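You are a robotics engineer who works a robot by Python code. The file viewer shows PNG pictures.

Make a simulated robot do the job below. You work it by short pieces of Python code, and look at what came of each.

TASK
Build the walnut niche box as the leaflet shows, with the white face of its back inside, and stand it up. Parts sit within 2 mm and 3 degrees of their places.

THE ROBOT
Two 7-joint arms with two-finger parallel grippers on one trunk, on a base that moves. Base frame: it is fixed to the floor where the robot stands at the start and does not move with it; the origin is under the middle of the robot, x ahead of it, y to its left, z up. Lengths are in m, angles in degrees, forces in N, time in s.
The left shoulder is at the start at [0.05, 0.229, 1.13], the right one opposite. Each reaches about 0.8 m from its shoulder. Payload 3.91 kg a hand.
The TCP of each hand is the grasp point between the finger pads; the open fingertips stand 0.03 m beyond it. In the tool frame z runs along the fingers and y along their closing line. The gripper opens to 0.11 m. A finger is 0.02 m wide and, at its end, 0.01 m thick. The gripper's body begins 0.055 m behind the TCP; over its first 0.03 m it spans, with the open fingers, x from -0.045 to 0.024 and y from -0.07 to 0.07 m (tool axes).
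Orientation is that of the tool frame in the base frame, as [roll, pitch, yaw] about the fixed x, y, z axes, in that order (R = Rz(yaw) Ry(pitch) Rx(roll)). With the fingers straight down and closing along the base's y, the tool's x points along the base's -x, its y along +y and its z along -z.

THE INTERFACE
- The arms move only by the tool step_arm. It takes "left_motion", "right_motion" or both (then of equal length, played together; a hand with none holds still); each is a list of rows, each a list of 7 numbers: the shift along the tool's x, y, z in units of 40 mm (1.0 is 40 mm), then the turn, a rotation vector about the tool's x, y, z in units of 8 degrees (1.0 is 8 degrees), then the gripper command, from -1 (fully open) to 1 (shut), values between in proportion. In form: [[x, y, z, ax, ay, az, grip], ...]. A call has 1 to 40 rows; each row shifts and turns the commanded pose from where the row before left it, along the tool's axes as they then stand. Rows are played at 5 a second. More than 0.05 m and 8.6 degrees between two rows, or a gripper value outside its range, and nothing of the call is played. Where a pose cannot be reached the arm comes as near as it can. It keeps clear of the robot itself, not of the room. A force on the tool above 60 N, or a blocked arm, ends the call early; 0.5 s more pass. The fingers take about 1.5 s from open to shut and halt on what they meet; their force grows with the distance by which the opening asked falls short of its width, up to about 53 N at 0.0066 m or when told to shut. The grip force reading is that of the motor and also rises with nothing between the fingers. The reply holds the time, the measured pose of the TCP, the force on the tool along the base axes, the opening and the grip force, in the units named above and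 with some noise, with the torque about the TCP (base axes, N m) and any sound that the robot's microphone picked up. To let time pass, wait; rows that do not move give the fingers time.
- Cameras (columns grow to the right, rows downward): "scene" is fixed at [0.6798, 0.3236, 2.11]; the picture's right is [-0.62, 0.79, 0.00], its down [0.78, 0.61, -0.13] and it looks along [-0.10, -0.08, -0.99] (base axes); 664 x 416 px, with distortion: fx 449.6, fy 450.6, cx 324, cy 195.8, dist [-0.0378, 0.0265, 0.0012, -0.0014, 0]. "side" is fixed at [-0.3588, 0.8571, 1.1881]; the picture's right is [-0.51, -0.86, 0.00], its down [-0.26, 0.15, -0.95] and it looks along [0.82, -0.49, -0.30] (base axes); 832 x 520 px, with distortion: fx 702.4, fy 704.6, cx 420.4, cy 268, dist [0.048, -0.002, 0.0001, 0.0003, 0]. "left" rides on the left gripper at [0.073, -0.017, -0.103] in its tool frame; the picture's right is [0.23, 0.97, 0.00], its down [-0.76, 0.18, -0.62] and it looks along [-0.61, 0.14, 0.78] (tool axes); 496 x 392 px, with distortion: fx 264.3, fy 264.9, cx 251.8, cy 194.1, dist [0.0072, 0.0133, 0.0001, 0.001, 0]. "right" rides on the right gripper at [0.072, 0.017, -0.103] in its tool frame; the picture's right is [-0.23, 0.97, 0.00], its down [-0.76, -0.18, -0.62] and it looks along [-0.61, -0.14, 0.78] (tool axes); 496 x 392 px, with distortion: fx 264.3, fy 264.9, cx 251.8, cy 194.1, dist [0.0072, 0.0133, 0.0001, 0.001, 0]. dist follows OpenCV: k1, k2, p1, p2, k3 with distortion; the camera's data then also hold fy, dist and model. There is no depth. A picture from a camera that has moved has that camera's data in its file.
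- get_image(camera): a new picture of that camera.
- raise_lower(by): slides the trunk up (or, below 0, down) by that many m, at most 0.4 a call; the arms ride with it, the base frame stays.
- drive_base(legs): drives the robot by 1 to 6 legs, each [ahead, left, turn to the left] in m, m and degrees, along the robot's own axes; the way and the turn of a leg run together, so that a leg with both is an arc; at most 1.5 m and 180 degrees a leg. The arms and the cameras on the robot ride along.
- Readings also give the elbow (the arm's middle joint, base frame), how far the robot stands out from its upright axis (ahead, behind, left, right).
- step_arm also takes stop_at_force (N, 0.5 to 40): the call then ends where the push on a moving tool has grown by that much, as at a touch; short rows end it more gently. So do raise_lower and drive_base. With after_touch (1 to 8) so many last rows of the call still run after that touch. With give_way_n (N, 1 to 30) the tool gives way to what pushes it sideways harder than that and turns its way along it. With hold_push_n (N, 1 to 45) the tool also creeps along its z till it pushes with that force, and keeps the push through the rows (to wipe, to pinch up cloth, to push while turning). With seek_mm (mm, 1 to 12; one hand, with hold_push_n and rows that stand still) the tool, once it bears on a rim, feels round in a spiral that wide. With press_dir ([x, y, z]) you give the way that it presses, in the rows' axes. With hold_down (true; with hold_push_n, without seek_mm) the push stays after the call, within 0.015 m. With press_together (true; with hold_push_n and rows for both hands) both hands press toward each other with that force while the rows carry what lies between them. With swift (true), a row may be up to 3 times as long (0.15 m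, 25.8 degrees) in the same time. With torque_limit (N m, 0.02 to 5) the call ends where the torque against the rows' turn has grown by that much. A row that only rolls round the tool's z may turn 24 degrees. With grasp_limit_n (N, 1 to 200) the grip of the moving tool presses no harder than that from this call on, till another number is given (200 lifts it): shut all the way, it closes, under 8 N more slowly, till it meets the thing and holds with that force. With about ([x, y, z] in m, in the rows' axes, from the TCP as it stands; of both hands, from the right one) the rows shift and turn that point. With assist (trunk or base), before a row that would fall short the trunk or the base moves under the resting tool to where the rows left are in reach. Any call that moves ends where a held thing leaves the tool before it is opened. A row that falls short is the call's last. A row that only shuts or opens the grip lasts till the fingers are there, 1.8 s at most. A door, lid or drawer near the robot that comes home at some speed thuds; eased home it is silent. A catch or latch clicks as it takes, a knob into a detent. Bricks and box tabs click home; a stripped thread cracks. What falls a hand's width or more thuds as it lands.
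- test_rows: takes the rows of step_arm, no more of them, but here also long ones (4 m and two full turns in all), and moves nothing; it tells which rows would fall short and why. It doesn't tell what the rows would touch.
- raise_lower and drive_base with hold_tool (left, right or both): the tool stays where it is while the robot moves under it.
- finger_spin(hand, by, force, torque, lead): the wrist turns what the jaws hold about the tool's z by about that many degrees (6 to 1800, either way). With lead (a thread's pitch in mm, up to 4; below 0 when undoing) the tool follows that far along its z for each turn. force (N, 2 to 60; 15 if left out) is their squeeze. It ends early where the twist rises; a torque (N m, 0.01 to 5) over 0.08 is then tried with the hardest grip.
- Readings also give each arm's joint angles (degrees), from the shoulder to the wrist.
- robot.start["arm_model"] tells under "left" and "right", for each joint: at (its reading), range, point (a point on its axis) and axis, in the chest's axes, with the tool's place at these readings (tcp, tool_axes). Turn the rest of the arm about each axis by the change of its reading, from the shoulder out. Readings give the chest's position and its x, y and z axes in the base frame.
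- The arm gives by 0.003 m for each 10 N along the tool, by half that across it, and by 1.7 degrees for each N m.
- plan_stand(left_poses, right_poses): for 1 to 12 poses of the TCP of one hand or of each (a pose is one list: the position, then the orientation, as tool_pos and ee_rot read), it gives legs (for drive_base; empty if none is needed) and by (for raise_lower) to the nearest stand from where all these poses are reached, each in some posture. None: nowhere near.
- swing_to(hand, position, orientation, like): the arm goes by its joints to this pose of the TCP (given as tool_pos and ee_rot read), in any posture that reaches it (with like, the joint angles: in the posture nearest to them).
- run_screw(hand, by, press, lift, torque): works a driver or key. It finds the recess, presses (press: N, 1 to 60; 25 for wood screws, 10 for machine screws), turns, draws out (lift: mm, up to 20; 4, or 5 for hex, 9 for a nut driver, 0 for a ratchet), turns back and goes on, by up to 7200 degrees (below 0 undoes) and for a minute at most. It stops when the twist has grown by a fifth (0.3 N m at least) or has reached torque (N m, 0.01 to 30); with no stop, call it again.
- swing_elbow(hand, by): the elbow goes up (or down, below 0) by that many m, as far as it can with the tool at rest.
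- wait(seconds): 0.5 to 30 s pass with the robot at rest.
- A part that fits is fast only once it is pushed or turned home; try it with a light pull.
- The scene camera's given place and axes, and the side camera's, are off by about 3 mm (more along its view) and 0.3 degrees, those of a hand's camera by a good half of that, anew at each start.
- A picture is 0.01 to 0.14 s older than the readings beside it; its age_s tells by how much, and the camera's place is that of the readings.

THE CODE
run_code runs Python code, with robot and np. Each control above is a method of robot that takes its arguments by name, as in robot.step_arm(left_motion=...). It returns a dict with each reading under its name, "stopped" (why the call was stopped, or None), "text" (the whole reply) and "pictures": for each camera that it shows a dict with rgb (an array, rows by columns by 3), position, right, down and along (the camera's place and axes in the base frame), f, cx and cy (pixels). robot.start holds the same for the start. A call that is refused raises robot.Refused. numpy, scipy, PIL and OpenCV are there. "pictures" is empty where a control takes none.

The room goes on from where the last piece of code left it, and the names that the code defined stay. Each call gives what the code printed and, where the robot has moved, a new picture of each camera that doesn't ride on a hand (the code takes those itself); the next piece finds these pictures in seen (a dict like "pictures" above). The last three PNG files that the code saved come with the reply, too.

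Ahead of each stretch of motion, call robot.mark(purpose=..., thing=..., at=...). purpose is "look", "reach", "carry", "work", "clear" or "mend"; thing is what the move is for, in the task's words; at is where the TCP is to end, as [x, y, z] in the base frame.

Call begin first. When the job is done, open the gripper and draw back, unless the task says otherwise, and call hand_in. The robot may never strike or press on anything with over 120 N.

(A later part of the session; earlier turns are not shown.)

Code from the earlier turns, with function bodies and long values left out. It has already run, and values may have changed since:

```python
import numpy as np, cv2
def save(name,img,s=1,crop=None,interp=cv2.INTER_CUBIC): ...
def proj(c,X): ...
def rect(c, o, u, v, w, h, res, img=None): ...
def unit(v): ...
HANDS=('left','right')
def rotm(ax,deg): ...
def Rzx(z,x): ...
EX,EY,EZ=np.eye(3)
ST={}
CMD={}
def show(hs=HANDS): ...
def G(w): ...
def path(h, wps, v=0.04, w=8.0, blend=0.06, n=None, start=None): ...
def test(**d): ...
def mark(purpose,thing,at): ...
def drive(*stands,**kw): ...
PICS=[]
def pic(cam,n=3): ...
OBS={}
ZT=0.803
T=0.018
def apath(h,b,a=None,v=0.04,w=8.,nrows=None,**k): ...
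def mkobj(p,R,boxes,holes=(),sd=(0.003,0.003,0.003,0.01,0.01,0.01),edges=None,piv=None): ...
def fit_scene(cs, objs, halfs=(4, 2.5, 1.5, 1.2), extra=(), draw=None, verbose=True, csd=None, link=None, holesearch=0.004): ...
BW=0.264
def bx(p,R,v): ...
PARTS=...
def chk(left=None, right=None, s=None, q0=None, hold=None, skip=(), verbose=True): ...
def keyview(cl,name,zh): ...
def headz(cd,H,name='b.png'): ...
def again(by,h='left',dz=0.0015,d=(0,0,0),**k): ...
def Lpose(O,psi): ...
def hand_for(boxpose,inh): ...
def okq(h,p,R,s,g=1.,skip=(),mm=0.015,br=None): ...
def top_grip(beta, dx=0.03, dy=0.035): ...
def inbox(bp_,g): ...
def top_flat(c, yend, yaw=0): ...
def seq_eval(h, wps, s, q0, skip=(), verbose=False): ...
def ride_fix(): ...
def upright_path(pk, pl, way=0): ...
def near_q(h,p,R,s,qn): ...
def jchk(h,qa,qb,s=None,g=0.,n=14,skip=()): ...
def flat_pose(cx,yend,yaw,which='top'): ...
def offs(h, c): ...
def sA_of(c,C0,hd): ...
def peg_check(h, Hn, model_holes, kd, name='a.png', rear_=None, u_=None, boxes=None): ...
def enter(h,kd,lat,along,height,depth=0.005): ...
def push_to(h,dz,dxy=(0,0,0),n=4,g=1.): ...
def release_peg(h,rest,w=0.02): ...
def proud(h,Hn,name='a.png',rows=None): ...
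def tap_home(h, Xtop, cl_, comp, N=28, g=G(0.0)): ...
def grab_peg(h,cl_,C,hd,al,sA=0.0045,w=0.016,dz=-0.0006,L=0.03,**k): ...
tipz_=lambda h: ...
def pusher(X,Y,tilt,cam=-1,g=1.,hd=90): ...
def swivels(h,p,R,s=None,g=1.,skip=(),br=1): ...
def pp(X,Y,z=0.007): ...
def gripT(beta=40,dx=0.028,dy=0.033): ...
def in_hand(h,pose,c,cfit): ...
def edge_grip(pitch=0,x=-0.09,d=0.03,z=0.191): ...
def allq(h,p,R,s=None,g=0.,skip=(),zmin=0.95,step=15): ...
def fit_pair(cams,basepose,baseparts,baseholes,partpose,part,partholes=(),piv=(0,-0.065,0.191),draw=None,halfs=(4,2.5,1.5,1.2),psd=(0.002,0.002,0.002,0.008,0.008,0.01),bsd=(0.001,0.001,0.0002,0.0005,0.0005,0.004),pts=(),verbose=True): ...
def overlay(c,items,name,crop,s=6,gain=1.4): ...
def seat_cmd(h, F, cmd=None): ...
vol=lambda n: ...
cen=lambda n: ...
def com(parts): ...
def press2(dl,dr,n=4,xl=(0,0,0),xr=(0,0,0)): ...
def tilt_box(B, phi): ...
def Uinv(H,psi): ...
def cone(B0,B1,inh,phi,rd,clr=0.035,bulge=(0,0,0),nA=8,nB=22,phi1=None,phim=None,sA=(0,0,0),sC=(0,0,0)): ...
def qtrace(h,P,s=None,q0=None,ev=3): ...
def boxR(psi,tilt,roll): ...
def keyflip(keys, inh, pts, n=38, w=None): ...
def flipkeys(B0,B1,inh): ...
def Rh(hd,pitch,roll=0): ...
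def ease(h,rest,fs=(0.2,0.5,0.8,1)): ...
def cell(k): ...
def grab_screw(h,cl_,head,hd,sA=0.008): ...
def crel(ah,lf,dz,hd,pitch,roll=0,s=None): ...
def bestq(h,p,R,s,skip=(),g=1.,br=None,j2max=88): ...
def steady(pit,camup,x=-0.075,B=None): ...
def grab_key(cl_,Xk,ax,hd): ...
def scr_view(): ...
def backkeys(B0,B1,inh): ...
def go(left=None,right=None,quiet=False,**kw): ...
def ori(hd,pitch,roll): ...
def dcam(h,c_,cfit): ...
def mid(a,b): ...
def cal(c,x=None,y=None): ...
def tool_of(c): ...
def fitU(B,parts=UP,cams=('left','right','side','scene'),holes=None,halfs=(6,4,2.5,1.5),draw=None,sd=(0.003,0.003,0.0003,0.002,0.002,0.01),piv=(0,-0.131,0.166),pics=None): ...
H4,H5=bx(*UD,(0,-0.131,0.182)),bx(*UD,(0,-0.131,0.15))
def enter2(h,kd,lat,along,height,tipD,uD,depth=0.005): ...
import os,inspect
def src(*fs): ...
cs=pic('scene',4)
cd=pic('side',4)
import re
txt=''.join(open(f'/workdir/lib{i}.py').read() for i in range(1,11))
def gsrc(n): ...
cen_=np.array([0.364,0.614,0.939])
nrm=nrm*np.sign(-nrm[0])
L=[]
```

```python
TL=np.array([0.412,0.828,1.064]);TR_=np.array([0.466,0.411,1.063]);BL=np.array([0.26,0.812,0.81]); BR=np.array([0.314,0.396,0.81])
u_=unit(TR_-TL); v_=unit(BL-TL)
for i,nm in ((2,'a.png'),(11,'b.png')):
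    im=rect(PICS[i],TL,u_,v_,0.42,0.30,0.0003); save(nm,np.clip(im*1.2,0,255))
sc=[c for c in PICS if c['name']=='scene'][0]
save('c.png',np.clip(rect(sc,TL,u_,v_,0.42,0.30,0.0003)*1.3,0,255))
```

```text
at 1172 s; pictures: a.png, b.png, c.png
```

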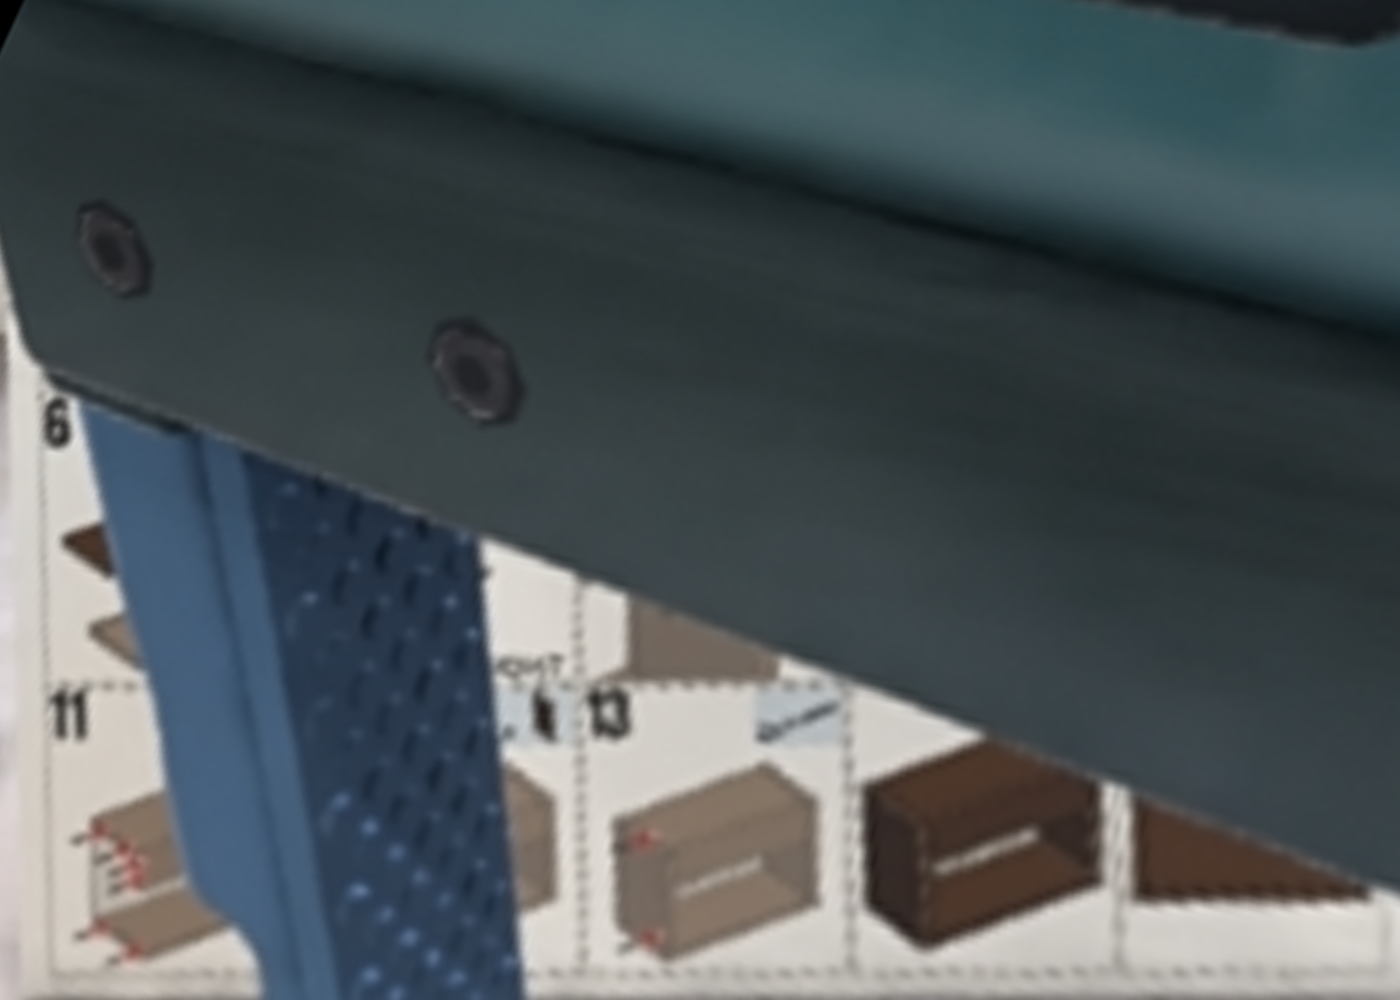

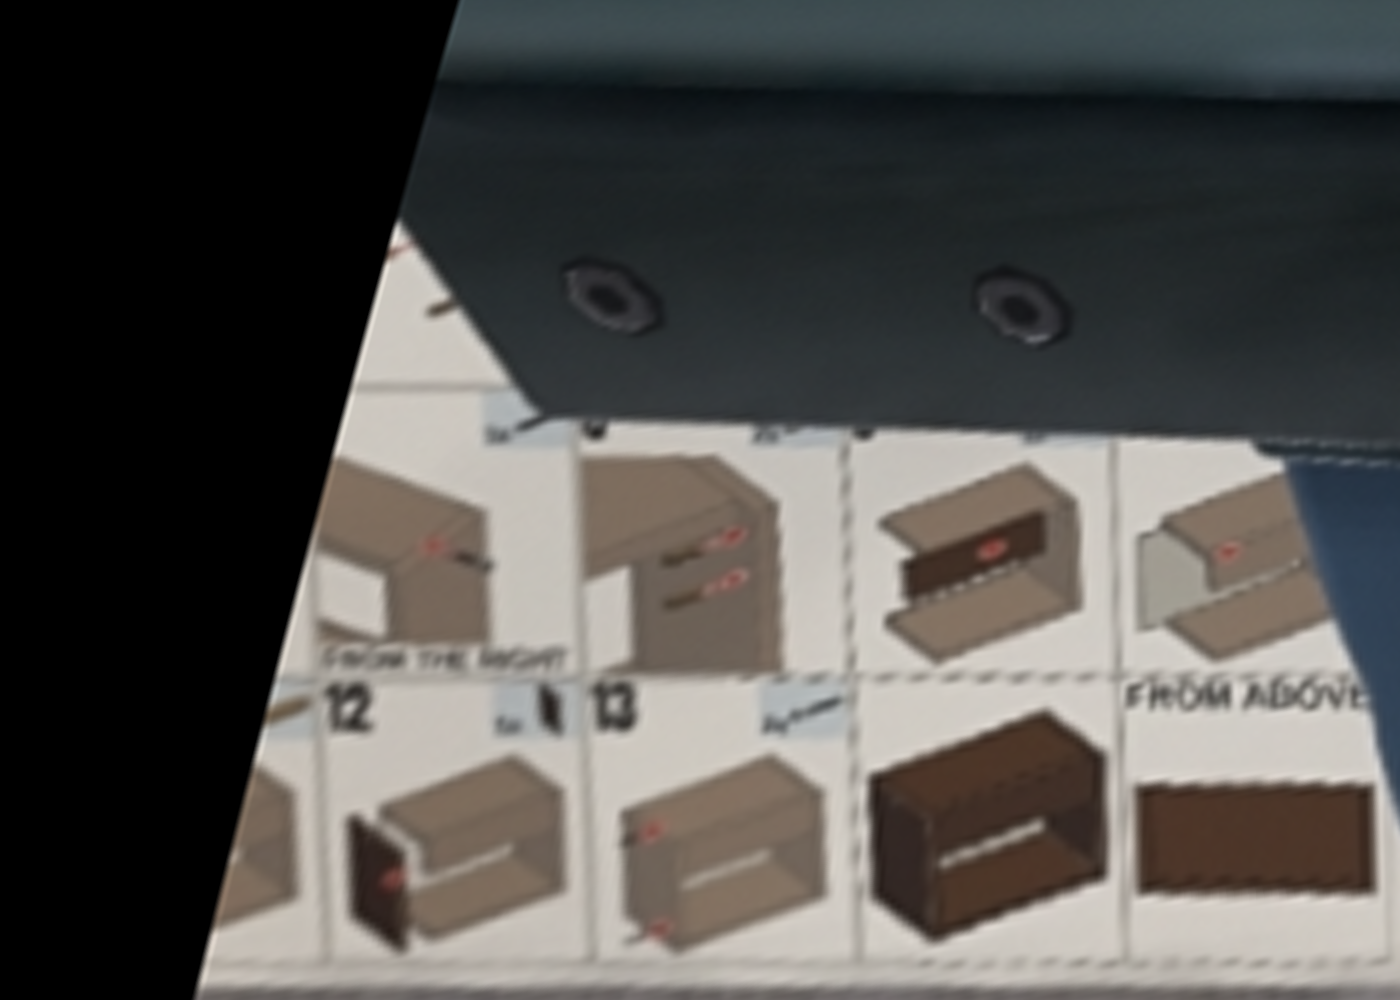

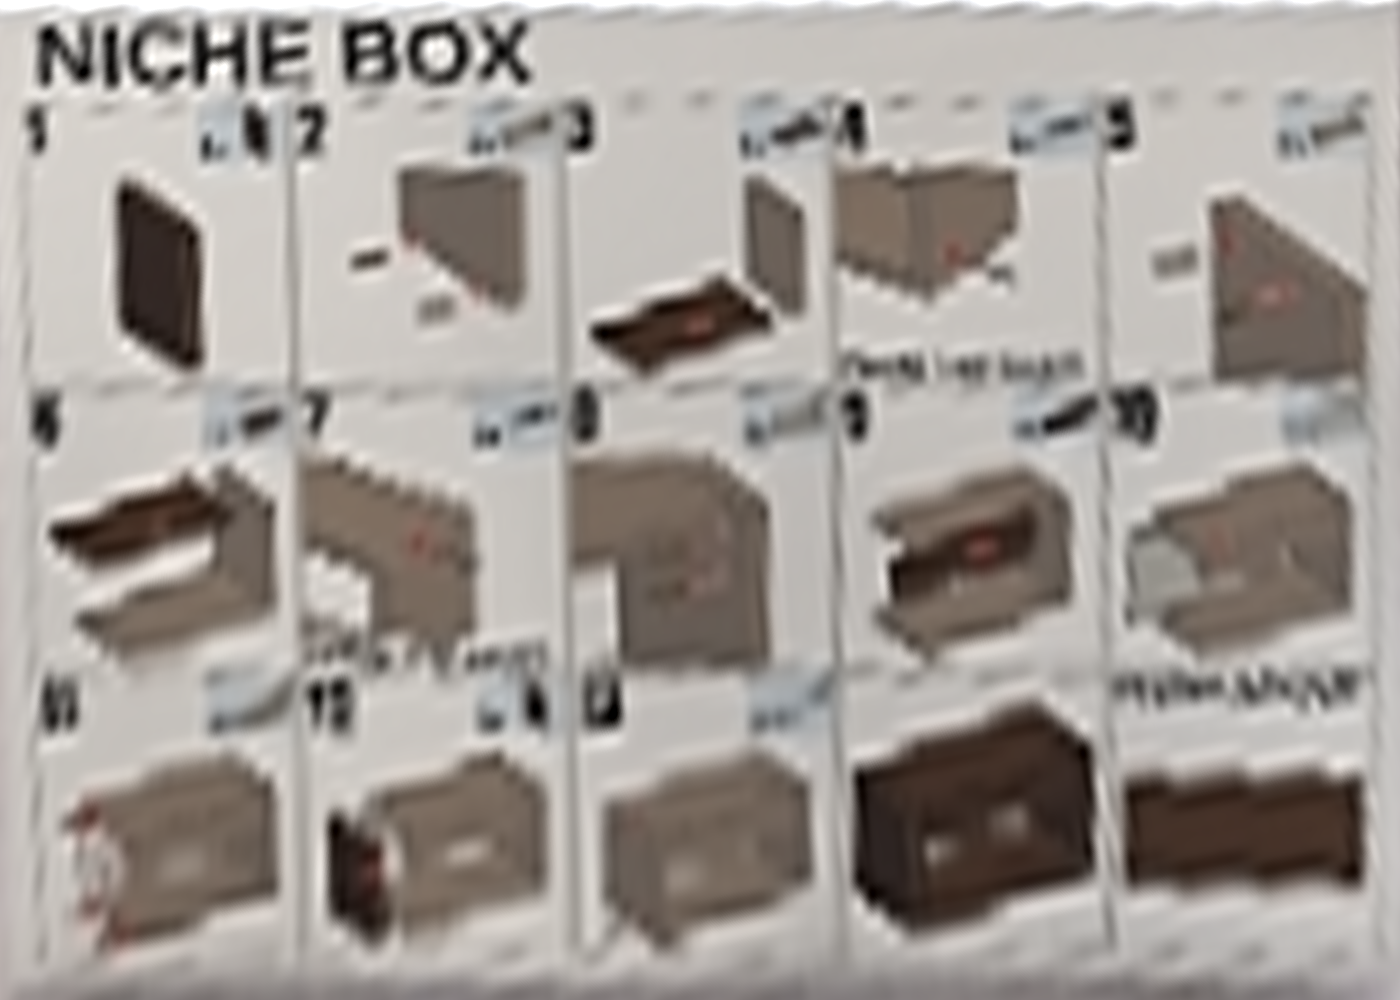

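```python
cl=pic('left',3); cr=pic('right',3)
save('a.png',np.hstack([cv2.resize(c['rgb']*1.3,None,fx=1.6,fy=1.6,interpolation=cv2.INTER_CUBIC) for c in (cl,cr)]).clip(0,255))
print(cd['position'],cs['position'],cl['position'])
print(OBS['rail'], OBS['back'])
pk=np.array([0.446,0.221,ZT+0.002+0.03])
for s in [(-0.235,0.52,22,1.125),(-0.235,0.53,25,1.125),(-0.235,0.53,25,1.09),(-0.235,0.56,27,1.09),(-0.235,0.50,22,1.09)]:
    print(s)
    print('  L',bestq('left',*CMD['left'][:2],s,skip=('U','U1','U2')))
    for nm,x in (('A',EY),('B',-EY)):
        for br in (1,-1):
            print('  ',nm,br,'pick',bestq('right',pk,Rzx(-EZ,x),s,br=br,skip=('rail',)),'set',bestq('right',np.array([0.1915,0.589,0.955]),Rzx(EY,EZ*x[1]),s,br=br))
```

```text
[-0.4007  1.5157  1.1881] [0.3172 0.5949 2.11  ] [0.2339 0.8027 0.9909]
(array([0.446 , 0.22  , 0.8094]), array([[1., 0., 0.],
       [0., 1., 0.],
       [0., 0., 1.]]), array([0.033, 0.132, 0.009])) (array([0.12 , 0.342, 0.81 ]), array([[ 0.9998, -0.0209,  0.    ],
       [ 0.0209,  0.9998,  0.    ],
       [ 0.    ,  0.    ,  1.    ]]), array([0.088, 0.138, 0.009]))
(-0.235, 0.52, 22, 1.125)
  L (42, [75, 23, -101, 59, -5, 73, -111], 0.043, 0.38)
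   A 1 pick (38, [79, 57, -94, 51, -86, 77, -75], 0.117, 0.43) set (25, [57, 65, -86, 118, 28, 19, -145], 0.086, 0.43)
   A -1 pick (38, [79, 57, -94, 51, 94, -77, 105], 0.117, 0.43) set (25, [77, 64, -109, 118, -130, -25, 17], 0.086, 0.43)
   B 1 pick (38, [79, 57, -94, 51, -86, 77, 105], 0.117, 0.43) set (25, [77, 64, -109, 118, 50, 25, 17], 0.086, 0.43)
   B -1 pick (38, [79, 57, -94, 51, 94, -77, -75], 0.117, 0.43) set (25, [15, 51, -34, 118, 128, -26, -75], 0.068, 0.4)
(-0.235, 0.53, 25, 1.125)
  L (40, [74, 18, -101, 55, -6, 74, -110], 0.043, 0.37)
   A 1 pick (38, [79, 63, -94, 54, -86, 76, -75], 0.117, 0.44) set (23, [51, 71, -81, 121, 28, 21, -146], 0.086, 0.43)
   A -1 pick (38, [79, 63, -94, 54, 94, -76, 105], 0.117, 0.44) set (23, [76, 70, -110, 121, -131, -26, 17], 0.086, 0.43)
   B 1 pick (39, [79, 63, -94, 54, -86, 76, 105], 0.117, 0.44) set (23, [76, 70, -110, 121, 49, 26, 17], 0.086, 0.43)
   B -1 pick (39, [79, 63, -94, 54, 94, -76, -75], 0.117, 0.44) set (13, [14, 61, -37, 121, 151, -21, -95], 0.086, 0.42)
(-0.235, 0.53, 25, 1.09)
  L (42, [78, 20, -101, 60, -5, 72, -107], 0.043, 0.38)
   A 1 pick (36, [86, 65, -99, 56, -84, 79, -74], 0.117, 0.44) set (19, [58, 73, -83, 124, 29, 18, -141], 0.086, 0.43)
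   A -1 pick (36, [86, 65, -99, 56, 96, -79, 106], 0.117, 0.44) set (19, [87, 72, -116, 124, -129, -24, 19], 0.086, 0.43)
   B 1 pick (36, [86, 65, -99, 56, -84, 79, 106], 0.117, 0.44) set (19, [87, 72, -116, 124, 51, 24, 19], 0.086, 0.43)
   B -1 pick (36, [86, 65, -99, 56, 96, -79, -74], 0.117, 0.44) set (19, [17, 64, -35, 124, 145, -19, -83], 0.082, 0.42)
(-0.235, 0.56, 27, 1.09)
  L (38, [73, 15, -90, 60, -16, 70, -100], 0.043, 0.36)
   A 1 pick (36, [87, 70, -100, 55, -83, 79, -78], 0.117, 0.44) set (17, [96, 80, -126, 127, 43, 28, -154], 0.086, 0.44)
   A -1 pick (36, [87, 70, -100, 55, 97, -79, 102], 0.117, 0.44) set (17, [96, 80, -126, 127, -137, -28, 26], 0.086, 0.44)
   B 1 pick (36, [87, 70, -100, 55, -83, 78, 102], 0.117, 0.44) set (17, [96, 80, -126, 127, 43, 28, 26], 0.086, 0.44)
   B -1 pick (36, [87, 70, -100, 55, 97, -78, -78], 0.117, 0.44) set (17, [96, 80, -126, 127, -137, -28, -154], 0.086, 0.44)
(-0.235, 0.5, 22, 1.09)
  L (40, [79, 27, -101, 61, -5, 74, -108], 0.043, 0.39)
   A 1 pick (35, [86, 57, -97, 55, -86, 80, -71], 0.117, 0.43) set (23, [65, 63, -89, 121, 34, 15, -146], 0.086, 0.43)
   A -1 pick (35, [86, 57, -97, 55, 94, -80, 109], 0.117, 0.43) set (23, [84, 62, -110, 121, -122, -21, 14], 0.086, 0.43)
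   B 1 pick (35, [86, 57, -97, 55, -86, 80, 109], 0.117, 0.43) set (23, [84, 62, -110, 121, 58, 21, 14], 0.086, 0.43)
   B -1 pick (35, [86, 57, -97, 55, 94, -80, -71], 0.117, 0.43) set (23, [33, 57, -50, 121, 137, -16, -76], 0.071, 0.42)
at 1172 s; pictures: a.png
```

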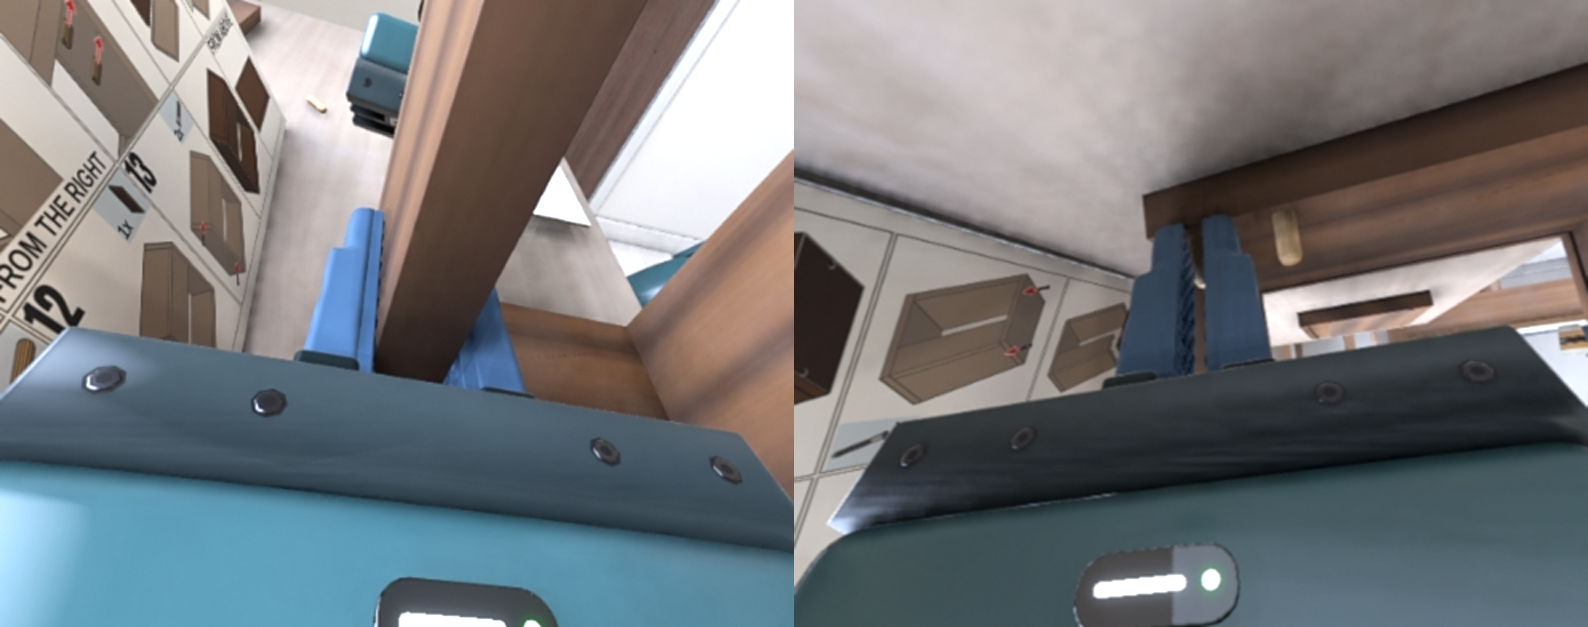

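```python
rest=np.array([0.2028,0.588,0.8463]); R=CMD['right'][1]
P=release_peg('right',rest,0.018)[:4]
P+=path('right',[(rest+EZ*0.03-R[:,2]*0.02,R,G(0.03))],start=P[-1],v=0.015)
chk(right=P)
mark('clear','dowel',P[-1][0]); go(right=P+[P[-1]]*2)
print(H4,H5)
c=proud('right',H4,'a.png'); c=proud('right',H5,'b.png')
```

```text
left n 8 err 0.0000 margin 30 jump 1 j2max 60 q [  58.   60.  -77.   58.  -12.   85. -110.] el [-0.06  0.89  1.04]
  right n 8 err 0.0000 margin 17 jump 2 j2max -3 q [ 72.  -3. -81.  67.  81. -55. -20.] el [0.03 0.2  1.03]
   {'l-arm': (0.043, ('wrist', 'leaflet', 0)), 'l-hand': (0.016, ('hand', 'leaflet', 7)), 'l-finger': (-0.007, ('finger', 'U2', 0)), 'r-arm': (0.068, ('wrist', 'U2', 3)), 'r-hand': (0.03, ('hand', 'back', 0)), 'r-finger': (0.0, ('finger', 'U', 2)), 'l-r': (0.08, ('finger', 'finger', 6))}
t 1174.5 stopped None chest [-0.2993  0.4181  1.1254] head -4.8 {'left_mean force': [-1.32, -0.79, 5.39], 'right_mean force': [0.08, 0.04, 0.18], "right joints allow a turn about the tool's z of": [190.0, -150.0], 'stops so far': 2}
  right p [0.1986 0.5751 0.8916] z [ 0.129  0.616 -0.777] x [-0.117 -0.768 -0.629] err mm [-1.7 -0.5 -0.2] deg [-0.  -0.2  0.1]
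     F [-0.1 -0.2 -0.4] M [-0.02  0.01 -0.02] w 0.0298 gf 0.1 q [ 75.  -2. -85.  68.  84. -52. -19.] el [0.033 0.196 1.046]
[0.2072 0.6115 0.8183] [0.1752 0.6116 0.8183]
proud 19.2 base [-0.2  1.3] lean [-0.3 -0. ]
proud 18.2 base [-0.6  1.3] lean [-0.  -0.1]
at 1175 s; pictures: scene, side, a.png, b.png
```

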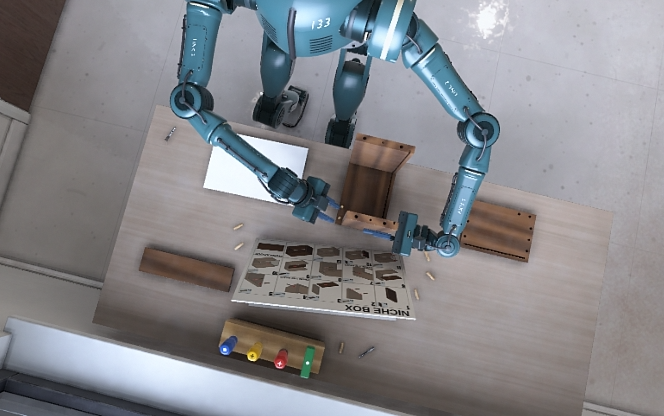

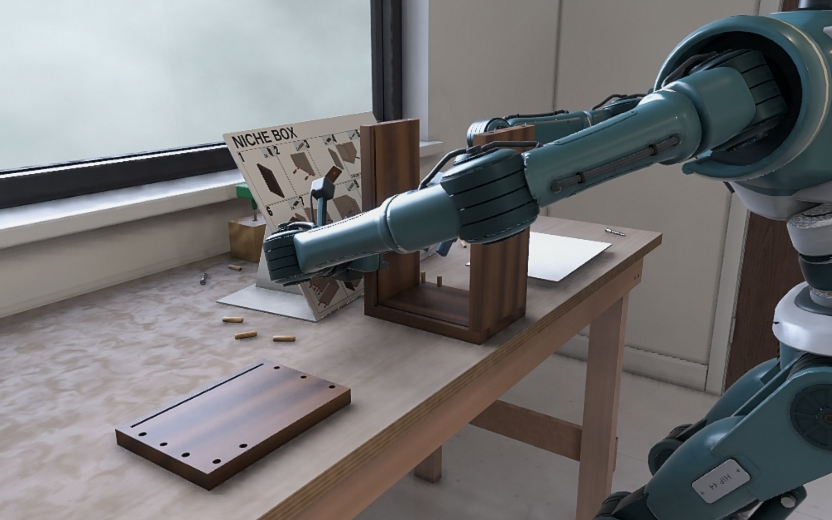

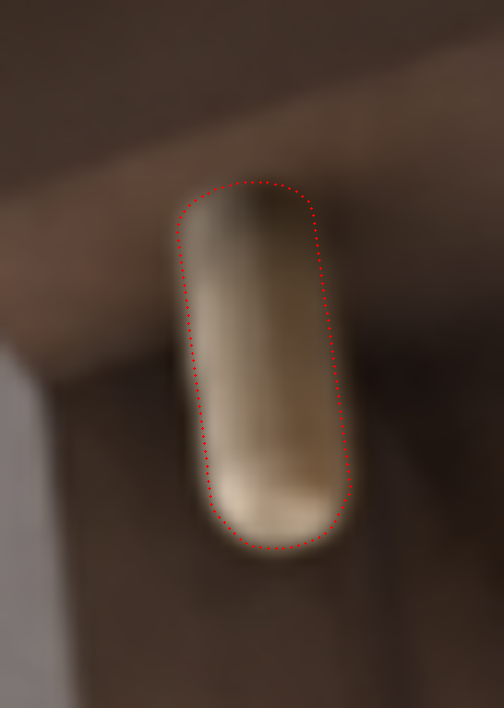

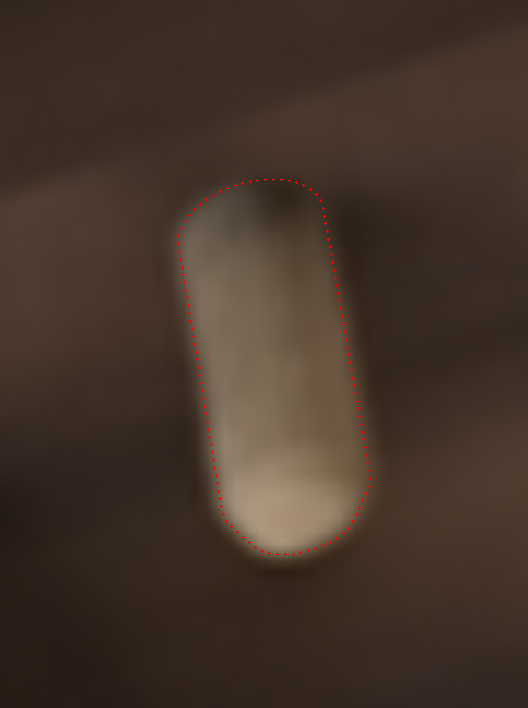

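```python
cs=pic('scene',6); cd=pic('side',6)
# rail lying: box frame x along its length, -y (front face) up
def rail_lying(c,yaw):
    # frame of the box for a rail that lies front face up; its right end (x=0) points to -Y
    Rr=rotm(EZ,yaw)@np.array([-EY,-EZ,np.cross(-EY,-EZ)]).T
    return np.array([c[0],c[1],ZT+T/2])-Rr@np.array([-0.132,-0.131,0.166]),Rr
RL=rail_lying((0.446,0.221),0); print(RL[1])
holesRail=[((x,-0.131,z),(s_,0,0),0.004) for x,s_ in ((0,1),(-BW,-1)) for z in (0.182,0.150)]
F,cc=fit_scene([cs],{'r':mkobj(*RL,[PARTS['rail']],piv=(-0.132,-0.131,0.166),sd=(0.004,0.004,0.0001,0.0005,0.0005,0.03))},halfs=(6,4,3,2),draw=['a.png'])
RL=F['r']; print(bx(*RL,(-0.132,-0.131,0.166)),RL[1][:,0])
pk=bx(*RL,(-0.132,-0.131,0.166))*[1,1,0]+EZ*(ZT+0.032); Rpk=Rzx(-EZ,RL[1][:,0])
for X in (-0.235,-0.26):
  for Y in (0.42,0.46,0.5):
    for hd in (5,12,20):
        s=(X,Y,hd,1.125)
        print(s,'pick',bestq('right',pk,Rpk,s,br=-1,skip=('rail',)),'set',bestq('right',np.array([0.1915,0.589,0.955]),Rzx(EY,-EZ),s,br=1),'L',bestq('left',np.array([0.19,0.632,1.11]),ori(-70,50,0),s))
```

```text
[[ 0.  0.  1.]
 [-1.  0.  0.]
 [ 0. -1.  0.]]
r moved [ 1.9  0.2 -0. ] [ 0.   -0.    0.36] sd [1.1 1.2 0.1] [0.03 0.03 0.19]
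 cams [('scene', [-0.1, -0.0, 0.5])]
 fits [('scene', 'r', 24, 1.3)]
[0.4479 0.2212 0.8093] [ 0.0063 -1.     -0.    ]
(-0.235, 0.42, 5, 1.125) pick None set (46, [68, 24, -93, 94, 18, 15, 49], 0.086, 0.38) L (35, [122, 62, -104, 109, -52, 63, -32], 0.09, 0.43)
(-0.235, 0.42, 12, 1.125) pick (31, [86, 26, -113, 34, 109, -74, -73], 0.117, 0.39) set (42, [76, 32, -104, 101, 60, 19, 13], 0.086, 0.4) L (41, [110, 52, -92, 102, -54, 66, -33], 0.09, 0.42)
(-0.235, 0.42, 20, 1.125) pick (41, [86, 44, -106, 51, 100, -74, -64], 0.117, 0.42) set (35, [76, 42, -106, 109, 74, 20, -2], 0.086, 0.41) L (49, [112, 39, -97, 94, -48, 64, -40], 0.09, 0.41)
(-0.235, 0.46, 5, 1.125) pick None set (45, [67, 30, -93, 99, 15, 18, 52], 0.086, 0.39) L (33, [128, 55, -113, 110, -49, 56, -29], 0.09, 0.42)
(-0.235, 0.46, 12, 1.125) pick (31, [87, 29, -114, 33, 110, -74, -77], 0.117, 0.4) set (38, [76, 39, -105, 105, 52, 20, 19], 0.086, 0.41) L (39, [117, 46, -100, 104, -51, 59, -30], 0.09, 0.41)
(-0.235, 0.46, 20, 1.125) pick (40, [86, 48, -107, 51, 101, -73, -69], 0.117, 0.42) set (31, [76, 50, -107, 113, 64, 21, 6], 0.086, 0.42) L (48, [109, 35, -92, 96, -53, 62, -32], 0.09, 0.4)
(-0.235, 0.5, 5, 1.125) pick None set (41, [76, 36, -104, 102, 35, 24, 36], 0.086, 0.4) L (32, [121, 51, -103, 111, -56, 56, -20], 0.09, 0.42)
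(-0.235, 0.5, 12, 1.125) pick (28, [86, 32, -115, 31, 112, -74, -82], 0.117, 0.4) set (35, [77, 46, -106, 109, 44, 23, 26], 0.086, 0.42) L (39, [123, 40, -107, 105, -48, 52, -28], 0.09, 0.4)
(-0.235, 0.5, 20, 1.125) pick (39, [86, 51, -107, 48, 102, -73, -74], 0.117, 0.43) set (28, [77, 57, -108, 116, 54, 23, 15], 0.086, 0.43) L (47, [115, 30, -99, 97, -49, 55, -30], 0.09, 0.39)
(-0.26, 0.42, 5, 1.125) pick None set (45, [69, 22, -92, 89, 12, 19, 56], 0.086, 0.38) L (41, [118, 58, -101, 103, -52, 65, -34], 0.09, 0.43)
(-0.26, 0.42, 12, 1.125) pick None set (48, [68, 32, -92, 96, 24, 16, 45], 0.086, 0.39) L (47, [108, 48, -91, 96, -55, 67, -35], 0.09, 0.42)
(-0.26, 0.42, 20, 1.125) pick (34, [84, 37, -104, 37, 102, -76, -72], 0.117, 0.41) set (40, [77, 42, -105, 104, 63, 21, 11], 0.086, 0.41) L (49, [111, 35, -96, 88, -48, 65, -42], 0.09, 0.4)
(-0.26, 0.46, 5, 1.125) pick None set (50, [68, 29, -92, 93, 10, 21, 58], 0.086, 0.39) L (39, [112, 54, -94, 105, -57, 64, -26], 0.09, 0.43)
(-0.26, 0.46, 12, 1.125) pick None set (43, [67, 39, -92, 100, 20, 19, 48], 0.086, 0.4) L (46, [115, 43, -100, 98, -51, 60, -32], 0.09, 0.41)
(-0.26, 0.46, 20, 1.125) pick (33, [84, 41, -105, 36, 103, -75, -76], 0.117, 0.41) set (36, [77, 49, -106, 108, 55, 23, 17], 0.086, 0.42) L (51, [108, 31, -92, 89, -52, 64, -35], 0.09, 0.4)
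(-0.26, 0.5, 5, 1.125) pick None set (47, [68, 36, -92, 97, 8, 24, 60], 0.086, 0.4) L (38, [119, 48, -102, 106, -55, 57, -23], 0.09, 0.42)
(-0.26, 0.5, 12, 1.125) pick None set (40, [77, 44, -105, 103, 38, 25, 34], 0.086, 0.42) L (45, [111, 39, -94, 99, -56, 59, -25], 0.09, 0.41)
(-0.26, 0.5, 20, 1.125) pick (30, [83, 43, -105, 32, 104, -76, -82], 0.117, 0.42) set (33, [77, 56, -107, 111, 46, 25, 24], 0.086, 0.43) L (49, [106, 27, -89, 90, -57, 63, -28], 0.09, 0.39)
at 1175 s; pictures: a.png
```

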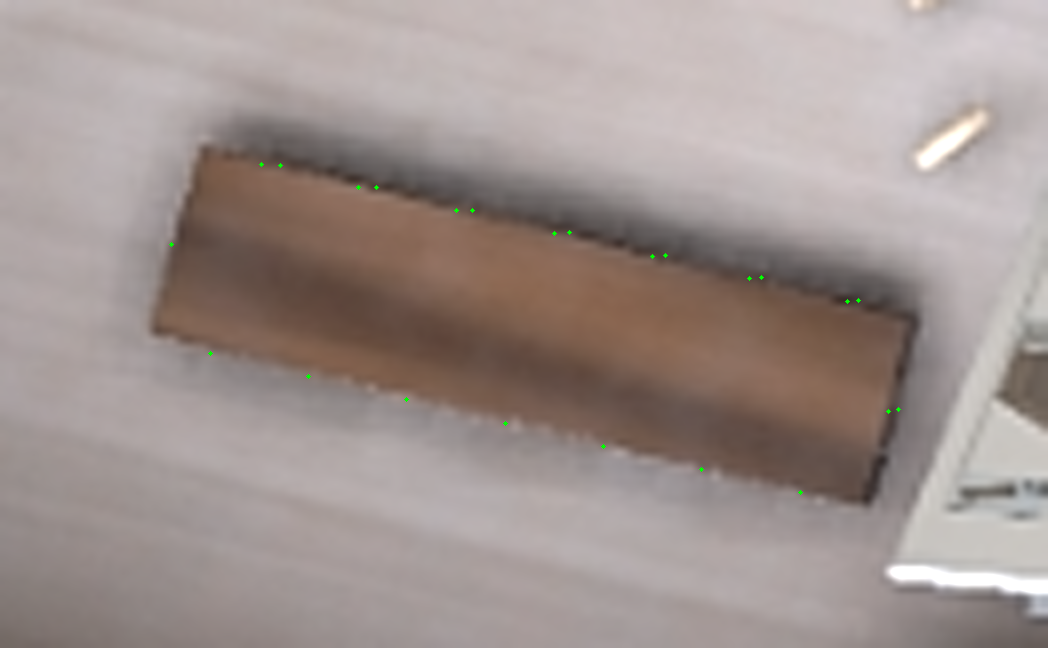

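```python
L=[]
for c in PICS:
    if c['name'] not in HANDS: continue
    for x,s_ in ((0,1),(-BW,-1)):
        X=bx(*RL,(x,-0.131,0.166)); n=RL[1]@[s_,0,0]; v=c['position']-X; D=np.linalg.norm(v)
        if v@n/D>0.35 and -v@c['along']/D>0.6:
            uv=proj(c,X)
            if 15<uv[0]<480 and 10<uv[1]<215: L.append((round(float(D),2),c['id'],c['name'],c['t'],round(float(v@n/D),2),x))
L.sort(); print(L[:20])
ims=[]
for D,i,nm,t,co,x in L[:12]:
    c=cal(PICS[i]); o=bx(*RL,(x,-0.131-0.02,0.166-0.05)); im=rect(c,o,RL[1][:,2],RL[1][:,1],0.1,0.04,0.0002); im=np.clip(im*2.0,0,255).astype(np.uint8).copy(); cv2.putText(im,str(i),(5,15),0,0.5,(255,0,0),1)
    for z in (-0.034,-0.016,0.016,0.034): q_=int((0.05+z)/0.0002); cv2.line(im,(q_,20),(q_,40),(0,255,0),1)
    ims.append(im)
while len(ims)%3: ims.append(ims[0]*0)
save('a.png',np.vstack([np.hstack(ims[i:i+3]) for i in range(0,len(ims),3)]))
```

```text
[(0.23, 31, 'right', 56.0, 0.51, 0), (0.24, 28, 'right', 51.9, 0.51, 0), (0.24, 29, 'right', 53.7, 0.51, 0), (0.24, 30, 'right', 54.2, 0.51, 0), (0.25, 26, 'right', 49.2, 0.49, 0), (0.31, 36, 'right', 70.2, 0.39, 0), (0.31, 37, 'right', 71.8, 0.39, 0), (0.31, 38, 'right', 72.9, 0.39, 0), (0.31, 39, 'right', 75.5, 0.36, 0), (0.31, 41, 'right', 77.4, 0.37, 0), (0.32, 34, 'right', 68.1, 0.37, 0), (0.38, 42, 'right', 80.8, 0.45, 0), (0.38, 45, 'right', 82.9, 0.45, 0), (0.38, 48, 'right', 85.6, 0.45, 0), (0.38, 51, 'right', 86.7, 0.45, 0), (0.41, 13, 'right', 37.0, 0.57, 0), (0.53, 209, 'left', 1133.9, 0.85, -0.264), (0.53, 218, 'left', 1147.1, 0.85, -0.264), (0.53, 229, 'left', 1167.6, 0.85, -0.264), (0.53, 236, 'left', 1171.9, 0.85, -0.264)]
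at 1175 s; pictures: a.png
```

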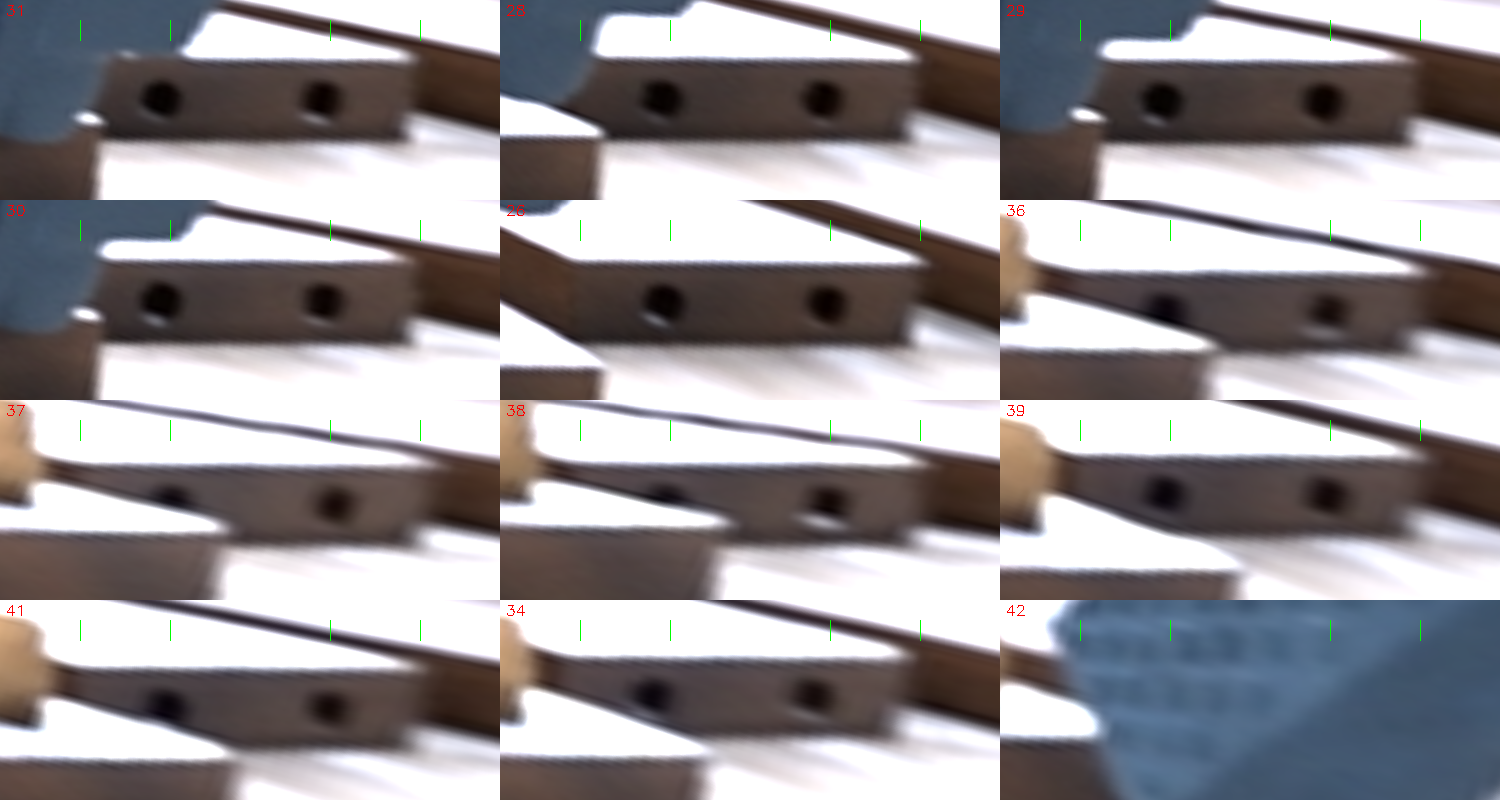

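```python
sR=(-0.24,0.44,17,1.125)
cL=CMD['left']; RLv=ori(-90,8,0)
restL=np.array([0.2163,0.7096,0.9075])
PL=[(restL,cL[1],1.),(restL+EZ*0.001,cL[1],G(0.03)),(restL+EZ*0.001,cL[1],G(0.04)),(restL+[0,0.006,0.001],cL[1],G(0.04))]
PL+=path('left',[(np.array([0.214,0.795,0.91]),cL[1],G(0.04)),(np.array([0.16,0.785,0.91]),RLv,G(0.02))],start=PL[-1],v=0.025,blend=0.015)
preR=(np.array([0.32,0.26,0.95]),Rpk,G(0.10))
PR=apath('right',preR,outa=(0,-0.12,0.08),inb=(-0.04,0.05,0.02))
q_=chk(left=PL,right=PR); test(left=PL,right=PR)
lookR=(pk+[0,-0.0,0.07],Rpk,G(0.10))
q2=chk(left=[PL[-1]],right=[preR]+path('right',[lookR,(pk,Rpk)],start=preR),s=sR,q0=q_)
```

```text
left n 11 err 0.0000 margin 13 jump 9 j2max 71 q [  52.   71.  -74.   61.  -11.   93. -114.] el [-0.11  0.92  1.06]
  right n 11 err 0.0000 margin 23 jump 12 j2max 14 q [ 91.   5. -89.  35.  89. -92. -65.] el [0.04 0.15 1.13]
   {'l-arm': (0.047, ('wrist', 'leaflet', 0)), 'l-hand': (0.018, ('hand', 'U2', 0)), 'l-finger': (-0.009, ('finger', 'U2', 0)), 'r-arm': (0.096, ('wrist', 'U2', 0)), 'r-hand': (0.061, ('hand', 'U2', 0)), 'r-finger': (0.038, ('finger', 'U2', 0)), 'l-r': (0.096, ('finger', 'finger', 0))}
test(11 rows): every row is in reach
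  left n 8 err 0.0000 margin 23 jump 25 j2max 46 q [  62.   46.  -76.   60.  -22.   92. -106.] el [-0.13  0.93  1.02]
  right n 8 err 0.0000 margin 23 jump 58 j2max 60 q [ 79.  39. -88.  43.  88. -80. -70.] el [0.16 0.14 1.08]
   {'l-arm': (0.066, ('wrist', 'sideL', 0)), 'l-hand': (0.07, ('hand', 'leaflet', 0)), 'l-finger': (0.03, ('finger', 'U2', 7)), 'r-arm': (0.099, ('wrist', 'rail', 7)), 'r-hand': (0.069, ('hand', 'rail', 7)), 'r-finger': (0.002, ('finger', 'table', 7)), 'l-r': (0.328, ('upper', 'upper', 0))}
at 1175 s; pictures: scene, side
```

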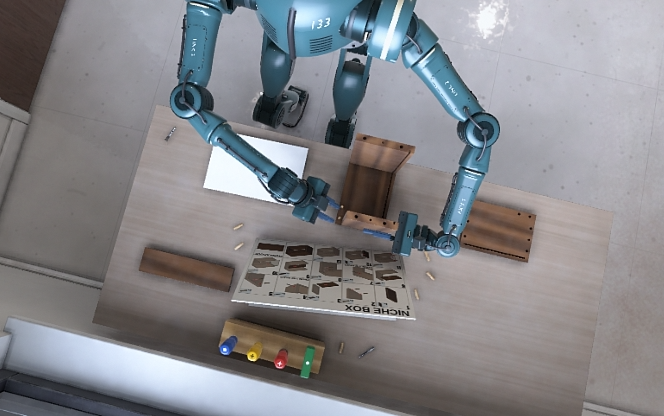

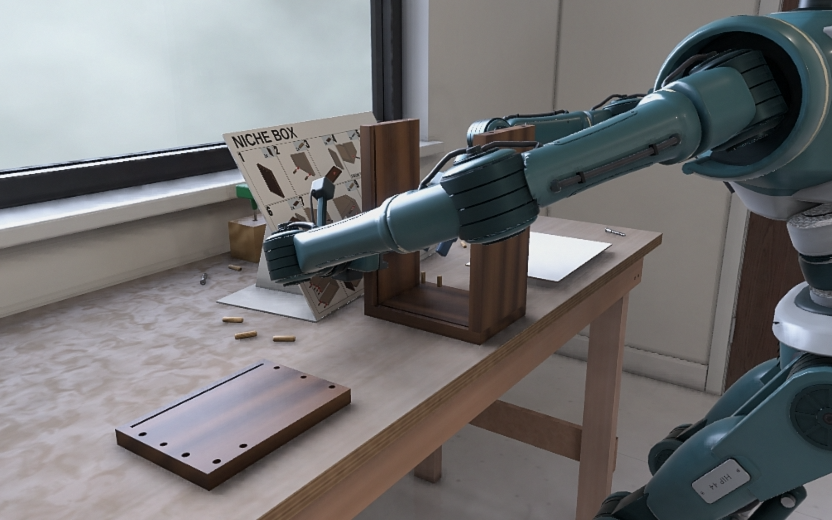

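```python
mark('reach','front rail',pk); go(left=PL,right=PR)
if not ST['raw']['stopped']:
    drive(sR[:3],hold_tool='both')
```

```text
t 1177.7 stopped None chest [-0.2979  0.4196  1.1271] head -4.8 {"left joints allow a turn about the tool's z of": [60.0, -300.0], "right joints allow a turn about the tool's z of": [230.0, -100.0], 'stops so far': 2}
  left p [0.1596 0.7841 0.9087] z [ 0.001 -0.99  -0.141] x [-0.    -0.141  0.99 ] err mm [-0.4 -0.9 -1.3] deg [ 0.1 -0.   0. ]
     F [-0.9  0.6 -0.9] M [-0.02  0.01  0.04] w 0.0198 gf 0.1 q [  52.   71.  -76.   62.  -10.   92. -115.] el [-0.109  0.919  1.061]
  right p [0.3221 0.2605 0.9481] z [ 0.003  0.002 -1.   ] x [ 0.004 -1.    -0.002] err mm [ 2.1  0.5 -1.9] deg [ 0.1 -0.2 -0.1]
     F [0.1 0.4 0.5] M [-0.01  0.04  0.01] w 0.0999 gf 0.1 q [ 90.   6. -88.  36.  88. -92. -65.] el [0.041 0.147 1.131]
t 1181.4 stopped None chest [-0.2405  0.4399  1.1241] head 16.9 {'stops so far': 2}
  left p [0.1608 0.7832 0.9118] z [ 0.002 -0.99  -0.143] x [ 0.002 -0.143  0.99 ] err mm [ 0.8 -1.8  1.8] deg [0.2 0.1 0.1]
     F [-0.4  0.6  0.6] M [ 0.   -0.02  0.03] w 0.0198 gf 0.1 q [  64.   47.  -79.   60.  -20.   91. -107.] el [-0.126  0.936  1.026]
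  right p [0.3205 0.2601 0.9484] z [ 0.    -0.003 -1.   ] x [ 0.009 -1.     0.003] err mm [ 0.5  0.1 -1.6] deg [-0.2 -0.   0.2]
     F [ 0.5 -0.6  0. ] M [-0.01  0.02  0.03] w 0.0999 gf 0.1 q [ 91.  59. -90.  93.  91. -92. -40.] el [0.116 0.04  1.13 ]
at 1181 s; pictures: scene, side
```

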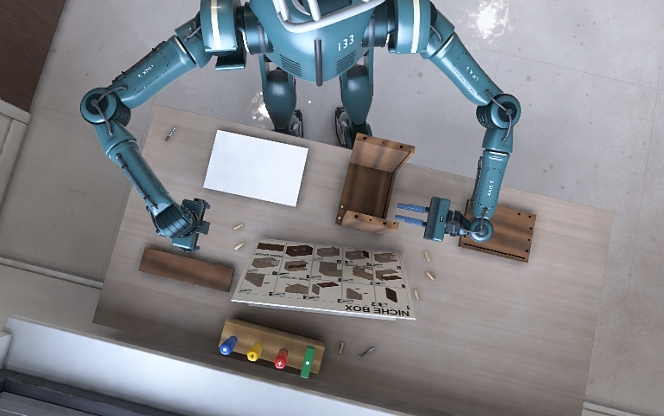

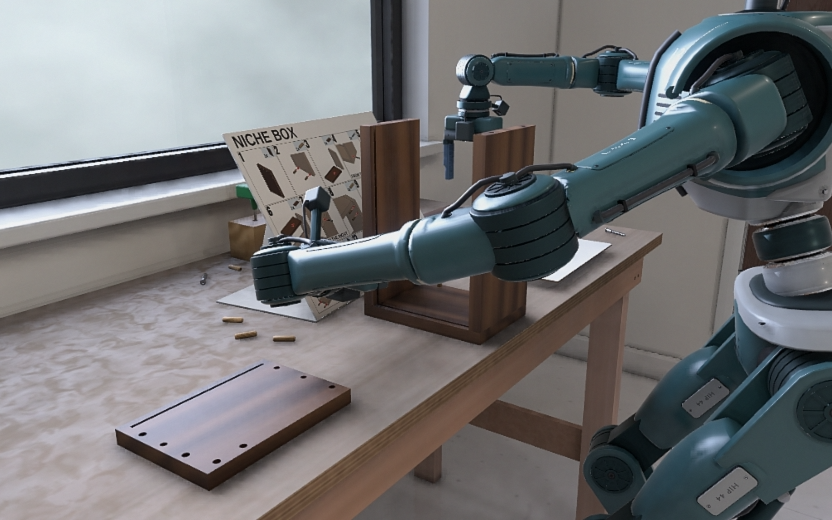

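```python
ride_fix()
lookR=(pk+[0,0,0.045],Rpk,G(0.10))
P=apath('right',lookR,outa=(0.04,-0.015,0),inb=(-0.01,0,0.04)); chk(right=P)
mark('reach','front rail',pk); go(right=P+[P[-1]]*2)
cr=pic('right',5); cs=pic('scene',4)
F,cc=fit_scene([cr,cs],{'r':mkobj(*RL,[PARTS['rail']],piv=(-0.132,-0.131,0.166),sd=(0.003,0.003,0.0002,0.0005,0.0005,0.01))},halfs=(6,4,2.5,1.5),draw=['a.png'])
RL2=F['r']; print(bx(*RL2,(-0.132,-0.131,0.166)),RL2[1][:,0], 'dcam',dcam('right',cr,cc[0]))
save('b.png',cv2.resize(cr['rgb'],None,fx=2,fy=2,interpolation=cv2.INTER_CUBIC))
```

```text
left n 5 err 0.0000 margin 24 jump 0 j2max 47 q [  63.   47.  -79.   60.  -20.   91. -106.] el [-0.13  0.94  1.03]
  right n 5 err 0.0000 margin 23 jump 13 j2max 58 q [ 84.  41. -90.  46.  89. -84. -68.] el [0.16 0.13 1.1 ]
   {'l-arm': (0.068, ('wrist', 'sideL', 4)), 'l-hand': (0.07, ('hand', 'leaflet', 0)), 'l-finger': (0.029, ('finger', 'U2', 0)), 'r-arm': (0.135, ('wrist', 'leaflet', 2)), 'r-hand': (0.114, ('hand', 'rail', 4)), 'r-finger': (0.033, ('finger', 'rail', 4)), 'l-r': (0.328, ('upper', 'upper', 0))}
t 1183.6 stopped None chest [-0.2404  0.4398  1.1241] head 16.9 {'left_mean force': [-0.19, -0.15, -0.34], 'right_mean force': [0.07, -0.22, 0.01], "right joints allow a turn about the tool's z of": [240.0, -100.0], 'stops so far': 2}
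  right p [0.4482 0.2199 0.8772] z [ 0.002 -0.003 -1.   ] x [ 0.007 -1.     0.003] err mm [ 0.3 -1.3 -0.1] deg [-0.2 -0.1  0.1]
     F [ 0.7 -1.4 -0.9] M [-0.    0.02  0.  ] w 0.0999 gf 0.0 q [ 83.  41. -89.  46.  88. -84. -68.] el [0.163 0.125 1.095]
r moved [ 0.4  1.3 -0.1] [ 0.    0.   -0.49] sd [0.7 1.3 0.2] [0.03 0.03 0.08]
 cams [('right', [-0.3, 0.0, 1.3]), ('scene', [0.4, -0.1, 0.2])]
 fits [('right', 'r', 32, 0.3), ('scene', 'r', 11, 1.3)]
[0.4483 0.2225 0.8092] [-0.0022 -1.     -0.0001] dcam [ 0.0003  0.001  -0.0009]
at 1184 s; pictures: scene, side, a.png, b.png
```

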